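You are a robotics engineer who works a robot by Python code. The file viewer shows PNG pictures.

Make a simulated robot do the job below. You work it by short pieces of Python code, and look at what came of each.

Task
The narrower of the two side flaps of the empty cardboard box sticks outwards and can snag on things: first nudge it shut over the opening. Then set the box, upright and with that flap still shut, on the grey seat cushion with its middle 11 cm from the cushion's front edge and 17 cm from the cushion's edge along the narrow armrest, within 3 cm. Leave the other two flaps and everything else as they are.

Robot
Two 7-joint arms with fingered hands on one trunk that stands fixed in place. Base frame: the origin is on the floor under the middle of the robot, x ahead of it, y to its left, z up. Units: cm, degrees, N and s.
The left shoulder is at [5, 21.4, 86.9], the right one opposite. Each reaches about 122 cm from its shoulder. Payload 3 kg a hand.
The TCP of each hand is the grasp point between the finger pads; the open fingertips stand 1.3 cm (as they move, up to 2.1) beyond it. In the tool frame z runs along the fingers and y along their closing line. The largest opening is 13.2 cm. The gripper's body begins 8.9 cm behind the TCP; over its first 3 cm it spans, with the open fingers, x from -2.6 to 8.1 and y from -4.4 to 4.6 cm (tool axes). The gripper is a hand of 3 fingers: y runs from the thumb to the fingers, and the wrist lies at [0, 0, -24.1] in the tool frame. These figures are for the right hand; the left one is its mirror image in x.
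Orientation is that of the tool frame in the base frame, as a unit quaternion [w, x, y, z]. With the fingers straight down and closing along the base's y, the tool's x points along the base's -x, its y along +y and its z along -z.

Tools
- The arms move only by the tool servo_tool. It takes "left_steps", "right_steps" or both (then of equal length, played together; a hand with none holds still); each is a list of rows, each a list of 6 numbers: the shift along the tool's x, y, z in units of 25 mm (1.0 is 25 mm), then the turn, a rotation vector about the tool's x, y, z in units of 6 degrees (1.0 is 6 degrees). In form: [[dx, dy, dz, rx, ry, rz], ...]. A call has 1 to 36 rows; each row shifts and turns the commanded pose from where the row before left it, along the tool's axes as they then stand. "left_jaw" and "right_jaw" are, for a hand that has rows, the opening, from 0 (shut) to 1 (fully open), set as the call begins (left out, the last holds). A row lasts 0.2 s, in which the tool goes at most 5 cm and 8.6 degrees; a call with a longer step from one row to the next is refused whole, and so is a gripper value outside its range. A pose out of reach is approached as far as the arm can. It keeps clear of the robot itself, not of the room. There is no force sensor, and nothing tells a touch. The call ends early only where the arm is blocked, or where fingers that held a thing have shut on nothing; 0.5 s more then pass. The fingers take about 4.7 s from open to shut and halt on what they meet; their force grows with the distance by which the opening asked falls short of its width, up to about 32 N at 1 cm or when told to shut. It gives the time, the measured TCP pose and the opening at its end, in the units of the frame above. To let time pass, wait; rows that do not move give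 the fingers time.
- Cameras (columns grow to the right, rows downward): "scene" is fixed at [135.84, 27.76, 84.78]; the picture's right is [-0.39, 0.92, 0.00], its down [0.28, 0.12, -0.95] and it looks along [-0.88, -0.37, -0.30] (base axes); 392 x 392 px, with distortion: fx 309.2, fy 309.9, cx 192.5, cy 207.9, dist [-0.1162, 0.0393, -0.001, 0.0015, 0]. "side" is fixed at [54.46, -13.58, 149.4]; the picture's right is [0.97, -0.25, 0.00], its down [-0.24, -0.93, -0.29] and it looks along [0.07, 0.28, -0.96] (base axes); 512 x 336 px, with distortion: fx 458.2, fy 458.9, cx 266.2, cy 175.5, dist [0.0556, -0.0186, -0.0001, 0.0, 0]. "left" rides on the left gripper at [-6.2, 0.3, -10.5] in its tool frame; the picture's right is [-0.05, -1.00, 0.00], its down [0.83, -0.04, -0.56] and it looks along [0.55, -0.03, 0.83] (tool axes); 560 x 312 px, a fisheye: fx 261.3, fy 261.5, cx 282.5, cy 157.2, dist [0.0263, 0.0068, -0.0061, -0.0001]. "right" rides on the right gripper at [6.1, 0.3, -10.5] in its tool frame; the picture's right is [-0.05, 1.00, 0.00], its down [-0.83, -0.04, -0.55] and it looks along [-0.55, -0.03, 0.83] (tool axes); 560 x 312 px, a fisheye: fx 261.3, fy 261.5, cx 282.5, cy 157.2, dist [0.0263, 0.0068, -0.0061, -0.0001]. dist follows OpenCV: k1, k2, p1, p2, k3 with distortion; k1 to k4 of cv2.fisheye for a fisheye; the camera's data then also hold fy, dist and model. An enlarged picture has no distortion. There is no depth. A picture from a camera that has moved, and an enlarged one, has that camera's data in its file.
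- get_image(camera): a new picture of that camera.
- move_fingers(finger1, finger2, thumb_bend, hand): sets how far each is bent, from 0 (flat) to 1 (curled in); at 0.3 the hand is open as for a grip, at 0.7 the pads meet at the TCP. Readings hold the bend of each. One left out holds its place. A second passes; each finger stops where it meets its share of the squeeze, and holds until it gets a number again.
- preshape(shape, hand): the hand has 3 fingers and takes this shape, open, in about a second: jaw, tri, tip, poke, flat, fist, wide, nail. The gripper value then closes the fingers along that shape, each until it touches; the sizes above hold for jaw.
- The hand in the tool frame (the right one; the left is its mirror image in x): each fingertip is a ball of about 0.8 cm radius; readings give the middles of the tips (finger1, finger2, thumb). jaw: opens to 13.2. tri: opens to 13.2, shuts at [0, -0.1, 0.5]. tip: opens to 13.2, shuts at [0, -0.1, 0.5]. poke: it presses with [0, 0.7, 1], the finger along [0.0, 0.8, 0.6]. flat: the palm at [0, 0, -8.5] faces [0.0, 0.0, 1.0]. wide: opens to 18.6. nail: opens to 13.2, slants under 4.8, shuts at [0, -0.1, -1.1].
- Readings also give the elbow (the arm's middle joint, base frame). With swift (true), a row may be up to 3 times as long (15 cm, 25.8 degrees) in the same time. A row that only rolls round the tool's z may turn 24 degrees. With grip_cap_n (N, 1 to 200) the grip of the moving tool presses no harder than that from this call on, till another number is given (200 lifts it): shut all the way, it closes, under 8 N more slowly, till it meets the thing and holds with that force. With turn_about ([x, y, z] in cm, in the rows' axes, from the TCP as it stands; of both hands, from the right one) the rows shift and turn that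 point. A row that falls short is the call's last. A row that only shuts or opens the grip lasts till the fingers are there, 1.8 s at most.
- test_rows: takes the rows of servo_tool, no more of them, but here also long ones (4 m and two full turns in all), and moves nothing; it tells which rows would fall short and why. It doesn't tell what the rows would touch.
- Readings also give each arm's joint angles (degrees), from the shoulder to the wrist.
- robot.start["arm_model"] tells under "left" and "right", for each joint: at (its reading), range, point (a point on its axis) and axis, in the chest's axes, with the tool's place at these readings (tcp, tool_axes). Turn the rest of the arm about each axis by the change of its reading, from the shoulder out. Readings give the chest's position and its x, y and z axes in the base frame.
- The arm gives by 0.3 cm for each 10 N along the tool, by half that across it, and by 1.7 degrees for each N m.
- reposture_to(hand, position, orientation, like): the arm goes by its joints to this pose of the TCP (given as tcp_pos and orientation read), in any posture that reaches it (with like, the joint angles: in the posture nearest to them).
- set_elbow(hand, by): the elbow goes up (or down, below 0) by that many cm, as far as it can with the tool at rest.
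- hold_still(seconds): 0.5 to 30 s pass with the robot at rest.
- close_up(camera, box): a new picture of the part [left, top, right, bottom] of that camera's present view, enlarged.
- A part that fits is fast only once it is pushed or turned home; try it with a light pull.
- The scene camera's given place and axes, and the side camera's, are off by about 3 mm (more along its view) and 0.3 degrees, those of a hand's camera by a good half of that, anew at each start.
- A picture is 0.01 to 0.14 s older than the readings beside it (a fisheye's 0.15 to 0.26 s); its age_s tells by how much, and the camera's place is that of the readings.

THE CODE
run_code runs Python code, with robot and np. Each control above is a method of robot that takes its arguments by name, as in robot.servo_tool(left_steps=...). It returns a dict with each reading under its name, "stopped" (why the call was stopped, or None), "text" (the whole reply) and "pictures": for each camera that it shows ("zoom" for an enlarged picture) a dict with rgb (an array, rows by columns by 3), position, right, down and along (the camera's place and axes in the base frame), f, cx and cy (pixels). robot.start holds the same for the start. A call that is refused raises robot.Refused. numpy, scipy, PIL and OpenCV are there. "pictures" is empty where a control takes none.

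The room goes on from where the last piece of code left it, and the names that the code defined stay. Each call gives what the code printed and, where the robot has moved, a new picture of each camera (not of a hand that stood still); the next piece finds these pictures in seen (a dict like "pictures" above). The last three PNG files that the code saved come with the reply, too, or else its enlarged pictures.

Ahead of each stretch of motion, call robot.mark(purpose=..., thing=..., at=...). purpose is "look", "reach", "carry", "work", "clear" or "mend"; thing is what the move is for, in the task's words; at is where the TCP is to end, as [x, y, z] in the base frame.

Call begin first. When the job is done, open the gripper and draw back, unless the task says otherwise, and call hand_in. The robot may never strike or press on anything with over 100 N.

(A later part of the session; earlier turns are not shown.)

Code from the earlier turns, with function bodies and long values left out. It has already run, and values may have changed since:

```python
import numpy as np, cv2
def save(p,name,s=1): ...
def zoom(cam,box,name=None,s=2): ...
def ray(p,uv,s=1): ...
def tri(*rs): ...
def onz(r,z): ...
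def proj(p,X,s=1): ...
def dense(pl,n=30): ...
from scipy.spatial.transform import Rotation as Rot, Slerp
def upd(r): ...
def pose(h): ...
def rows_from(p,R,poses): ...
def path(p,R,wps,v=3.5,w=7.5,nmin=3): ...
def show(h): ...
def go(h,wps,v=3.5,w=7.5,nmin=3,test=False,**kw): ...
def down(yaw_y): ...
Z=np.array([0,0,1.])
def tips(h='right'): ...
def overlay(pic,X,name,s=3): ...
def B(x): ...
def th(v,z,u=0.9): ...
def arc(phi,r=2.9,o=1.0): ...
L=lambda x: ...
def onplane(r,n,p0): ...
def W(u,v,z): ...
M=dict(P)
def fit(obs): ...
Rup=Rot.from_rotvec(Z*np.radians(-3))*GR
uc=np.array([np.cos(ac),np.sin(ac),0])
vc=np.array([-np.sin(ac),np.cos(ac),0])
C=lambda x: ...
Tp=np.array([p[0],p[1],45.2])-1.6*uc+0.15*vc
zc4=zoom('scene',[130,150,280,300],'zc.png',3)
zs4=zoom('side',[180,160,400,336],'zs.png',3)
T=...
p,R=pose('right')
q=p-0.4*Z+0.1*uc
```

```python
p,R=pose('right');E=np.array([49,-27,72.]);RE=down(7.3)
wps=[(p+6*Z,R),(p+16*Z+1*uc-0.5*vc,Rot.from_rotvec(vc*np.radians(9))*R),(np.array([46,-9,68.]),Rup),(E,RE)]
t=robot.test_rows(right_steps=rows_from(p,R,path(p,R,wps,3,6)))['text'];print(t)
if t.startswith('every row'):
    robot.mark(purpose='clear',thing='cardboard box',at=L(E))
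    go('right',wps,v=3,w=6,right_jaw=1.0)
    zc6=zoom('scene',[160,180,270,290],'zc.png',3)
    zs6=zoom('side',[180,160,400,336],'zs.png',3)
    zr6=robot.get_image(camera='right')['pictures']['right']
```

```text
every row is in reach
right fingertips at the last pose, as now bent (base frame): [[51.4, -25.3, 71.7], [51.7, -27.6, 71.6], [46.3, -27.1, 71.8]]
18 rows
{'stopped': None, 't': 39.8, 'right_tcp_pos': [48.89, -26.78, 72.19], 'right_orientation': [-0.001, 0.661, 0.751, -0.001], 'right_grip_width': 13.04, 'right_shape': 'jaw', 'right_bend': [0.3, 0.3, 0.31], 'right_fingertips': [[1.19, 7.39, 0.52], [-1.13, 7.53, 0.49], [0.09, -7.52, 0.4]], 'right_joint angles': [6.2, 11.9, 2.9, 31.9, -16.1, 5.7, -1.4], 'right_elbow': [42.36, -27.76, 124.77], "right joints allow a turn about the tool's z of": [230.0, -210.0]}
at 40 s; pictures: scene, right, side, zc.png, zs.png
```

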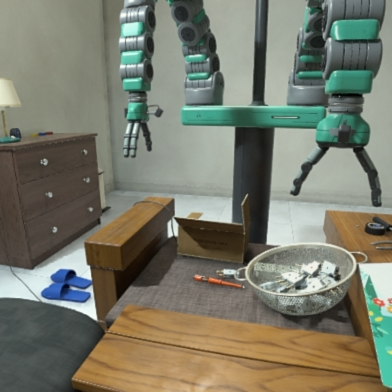

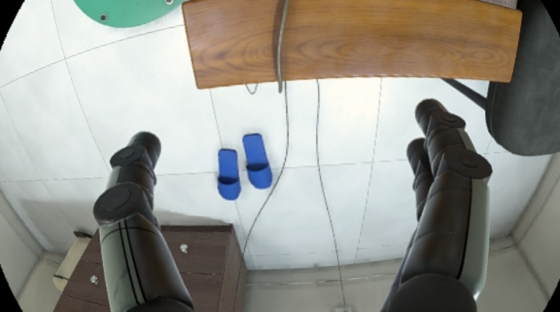

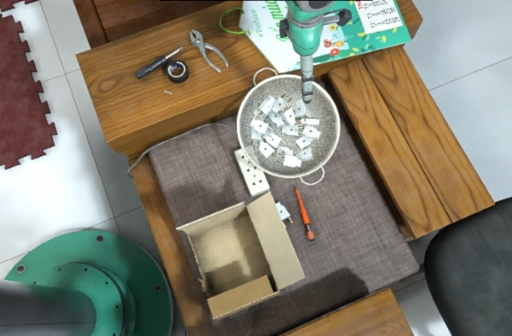

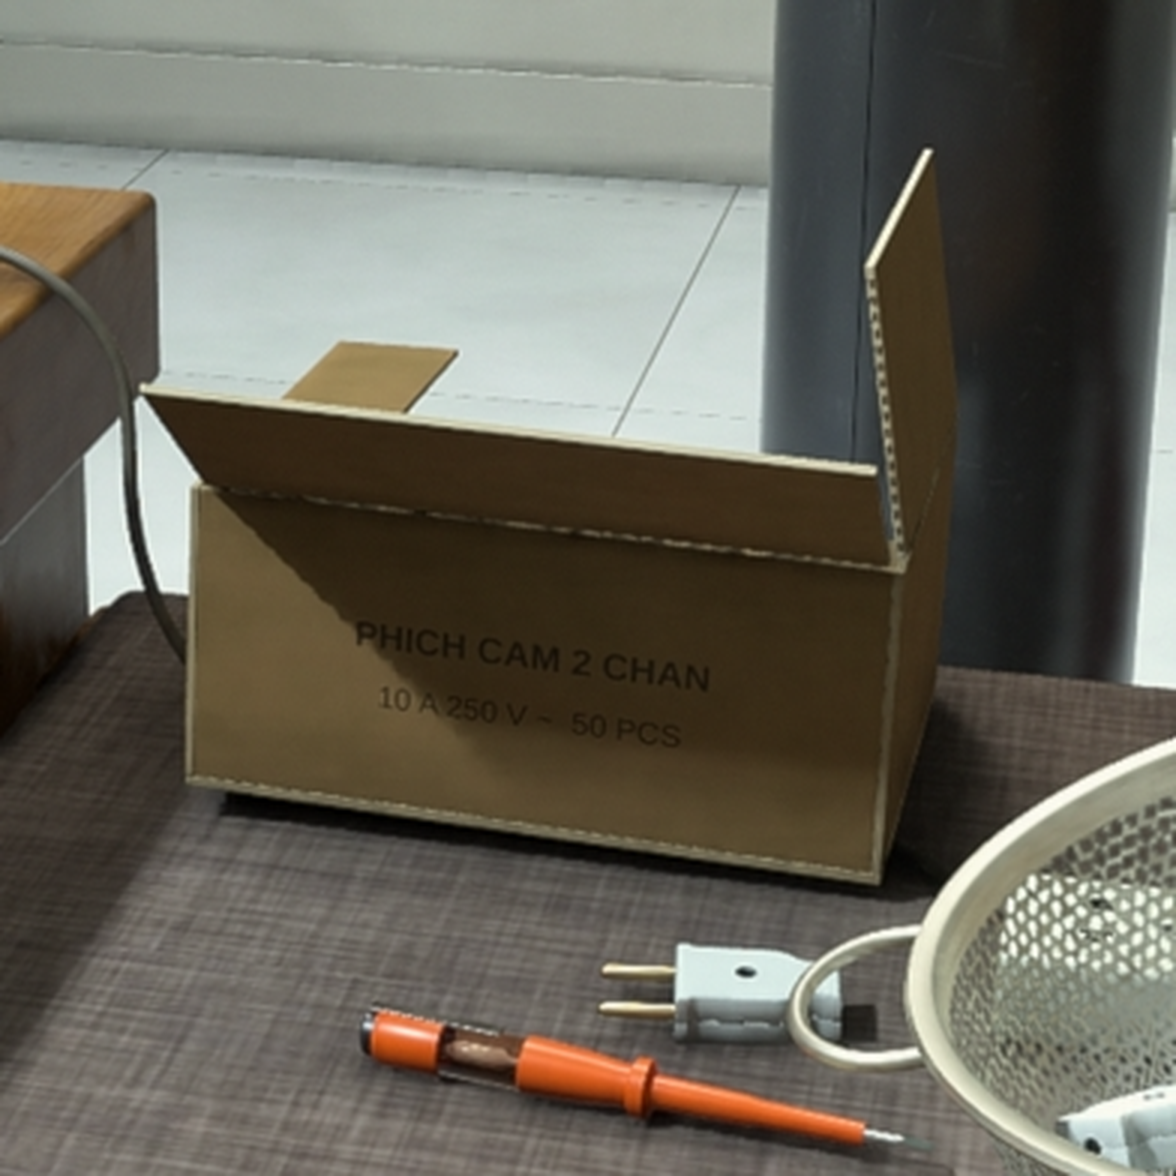

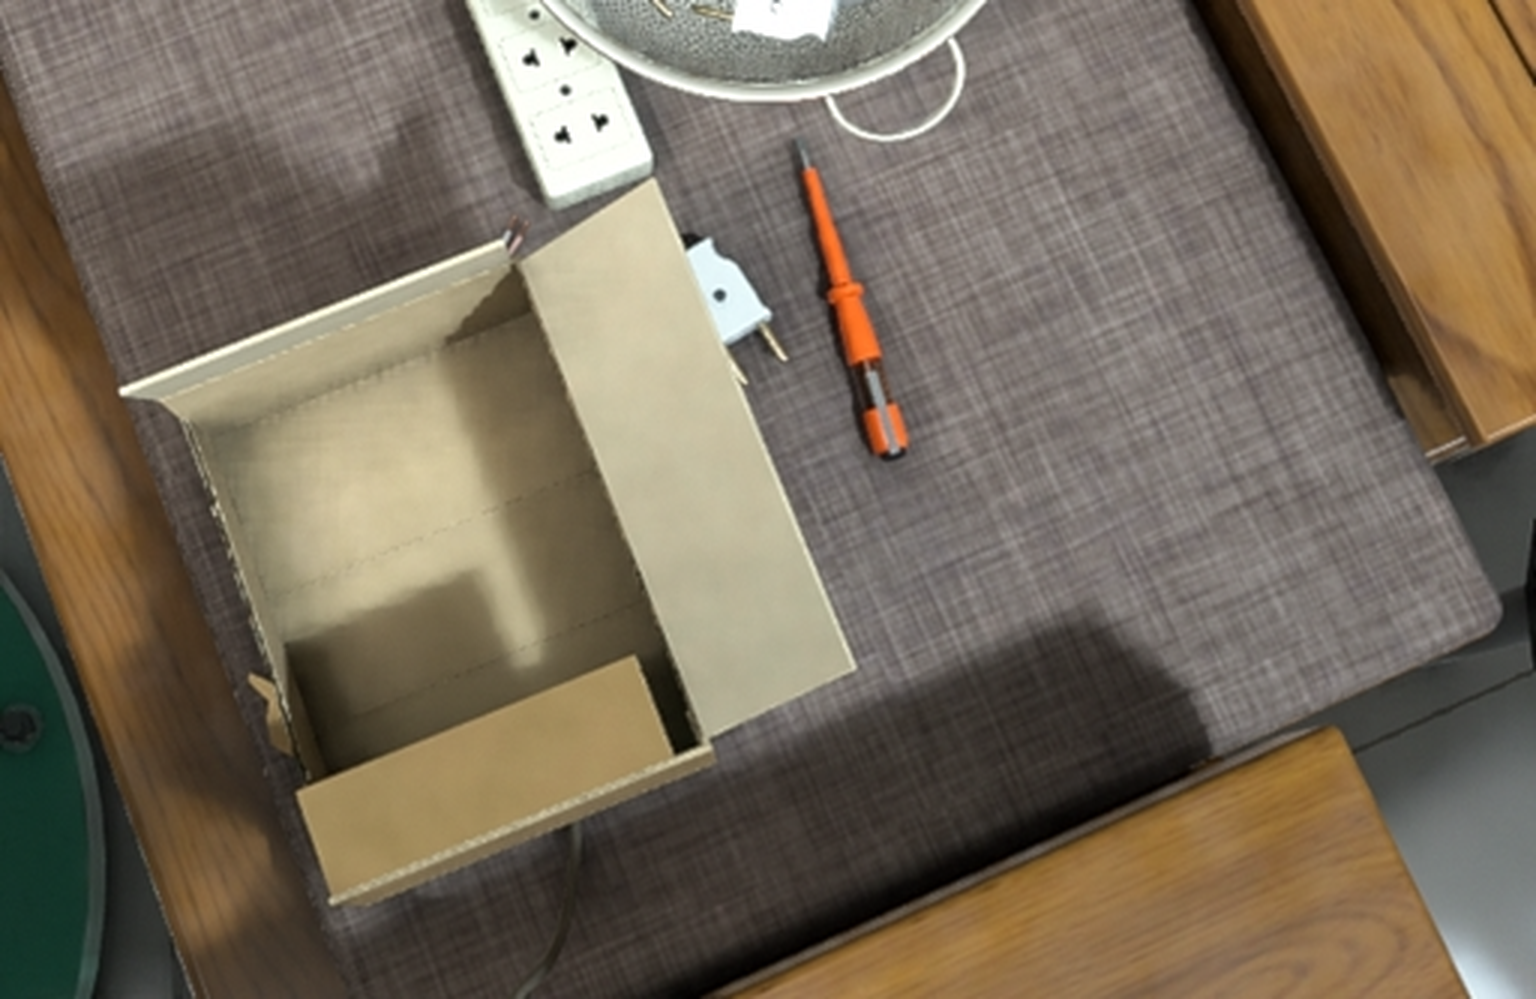

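```python
T=fit([(zc6,3,'nf_h_near',(339,341)),(zc6,3,'nf_shut_near',(458,350)),(zc6,3,'tf_near',(929,149)),(zc6,3,'tf_far',(871,267)),(zc6,3,'lf_r',(139,386)),(zc6,3,'lf_l',(877,468)),(zc6,3,'rim_far_r',(193,485)),(zc6,3,'bot_far_r',(187,783)),(zc6,3,'bot_far_l',(879,884)),
(zs6,3,'lf_r',(856,668)),(zs6,3,'lf_l',(654,178)),(zs6,3,'tf_far',(504,240)),(zs6,3,'tf_near',(120,390)),(zs6,3,'rim_far_r',(711,748)),(zs6,3,'nf_h_near',(332,899)),(zs6,3,'nf_shut_near',(298,791)),(zs6,3,'nf_shut_far',(636,655))])
for k in('mid','ctr','bot_far_r','bot_far_l','bot_near_r','bot_near_l'):print(k,C(T(k))-[39.95,-26.05,0])
zz=zoom('scene',[228,235,263,270],'zz.png',2.5)
zl6=zoom('left',[340,150,460,240],'zl.png',2)
```

```text
res [-1.5 -1.1  0.3 -1.4  1.1  2.6 -1.5 -0.2  0.2  1.1 -2.2 -1.   2.   1.1
  2.1 -0.1 -2.4 -0.1  1.3  2.4 -1.3 -2.3 -0.3 -0.7 -2.4 -1.   0.9 -1.9
  1.9  0.8 -1.8  0.5  0.6 -1.3] rot uvz [-1.25 -2.4  -3.31]
mid [ 9.75 17.83 42.71]
ctr [ 9.56 17.93 47.31]
bot_far_r [16.76  7.75 43.22]
bot_far_l [17.32 27.49 42.82]
bot_near_r [ 2.18  8.16 42.6 ]
bot_near_l [ 2.74 27.9  42.2 ]
at 40 s; pictures: zz.png, zl.png
```

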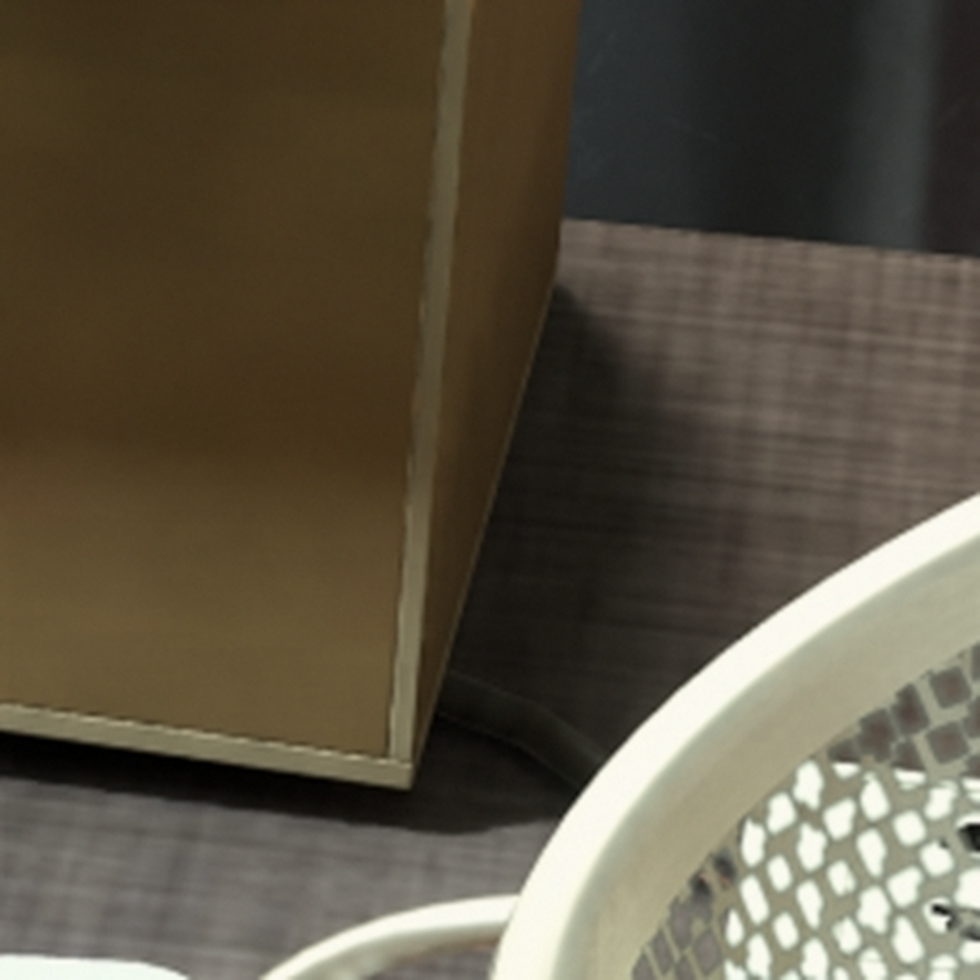

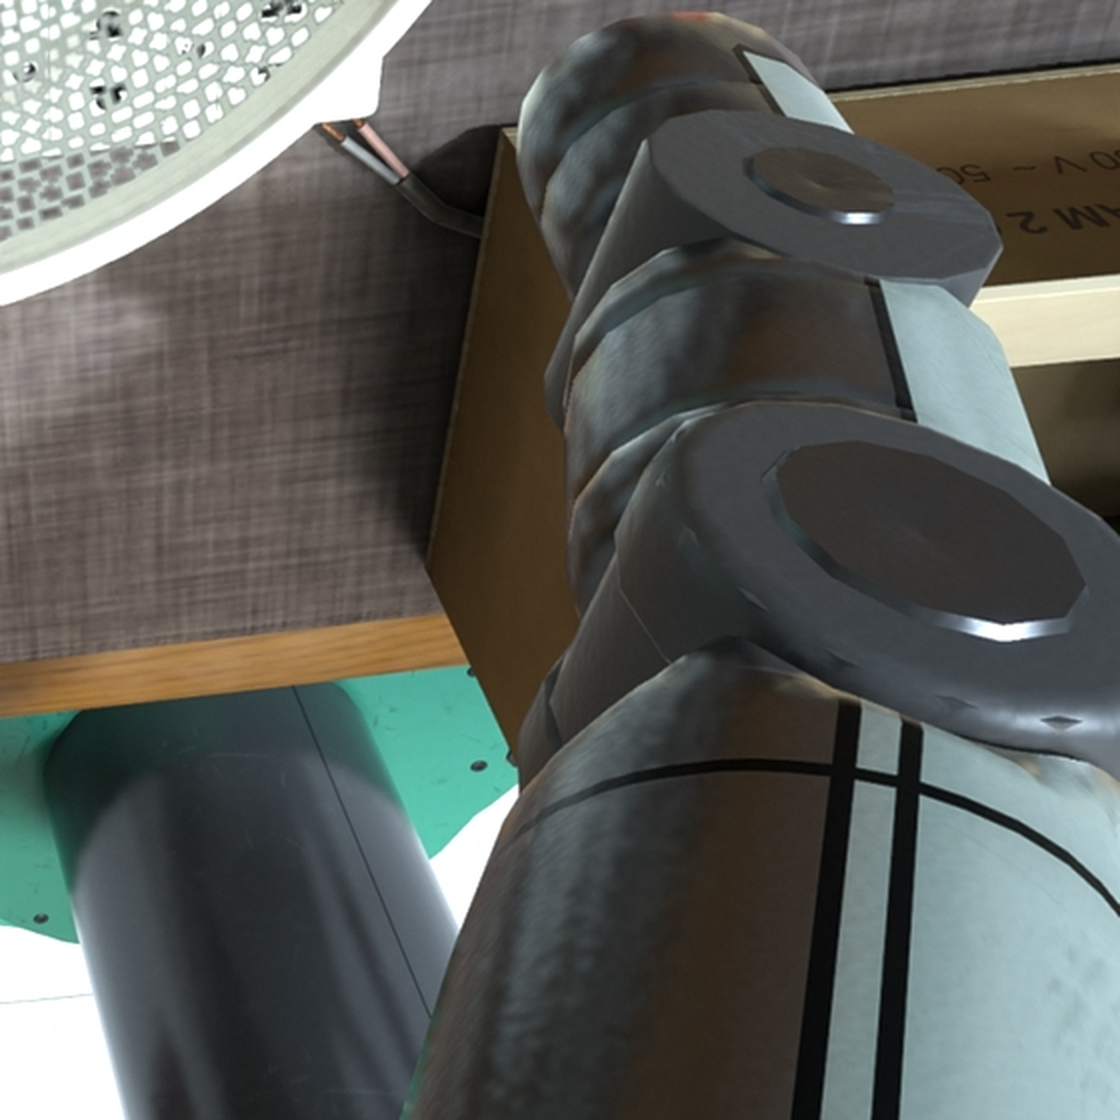

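Request:
hand_in()

```text
Handed in.
```

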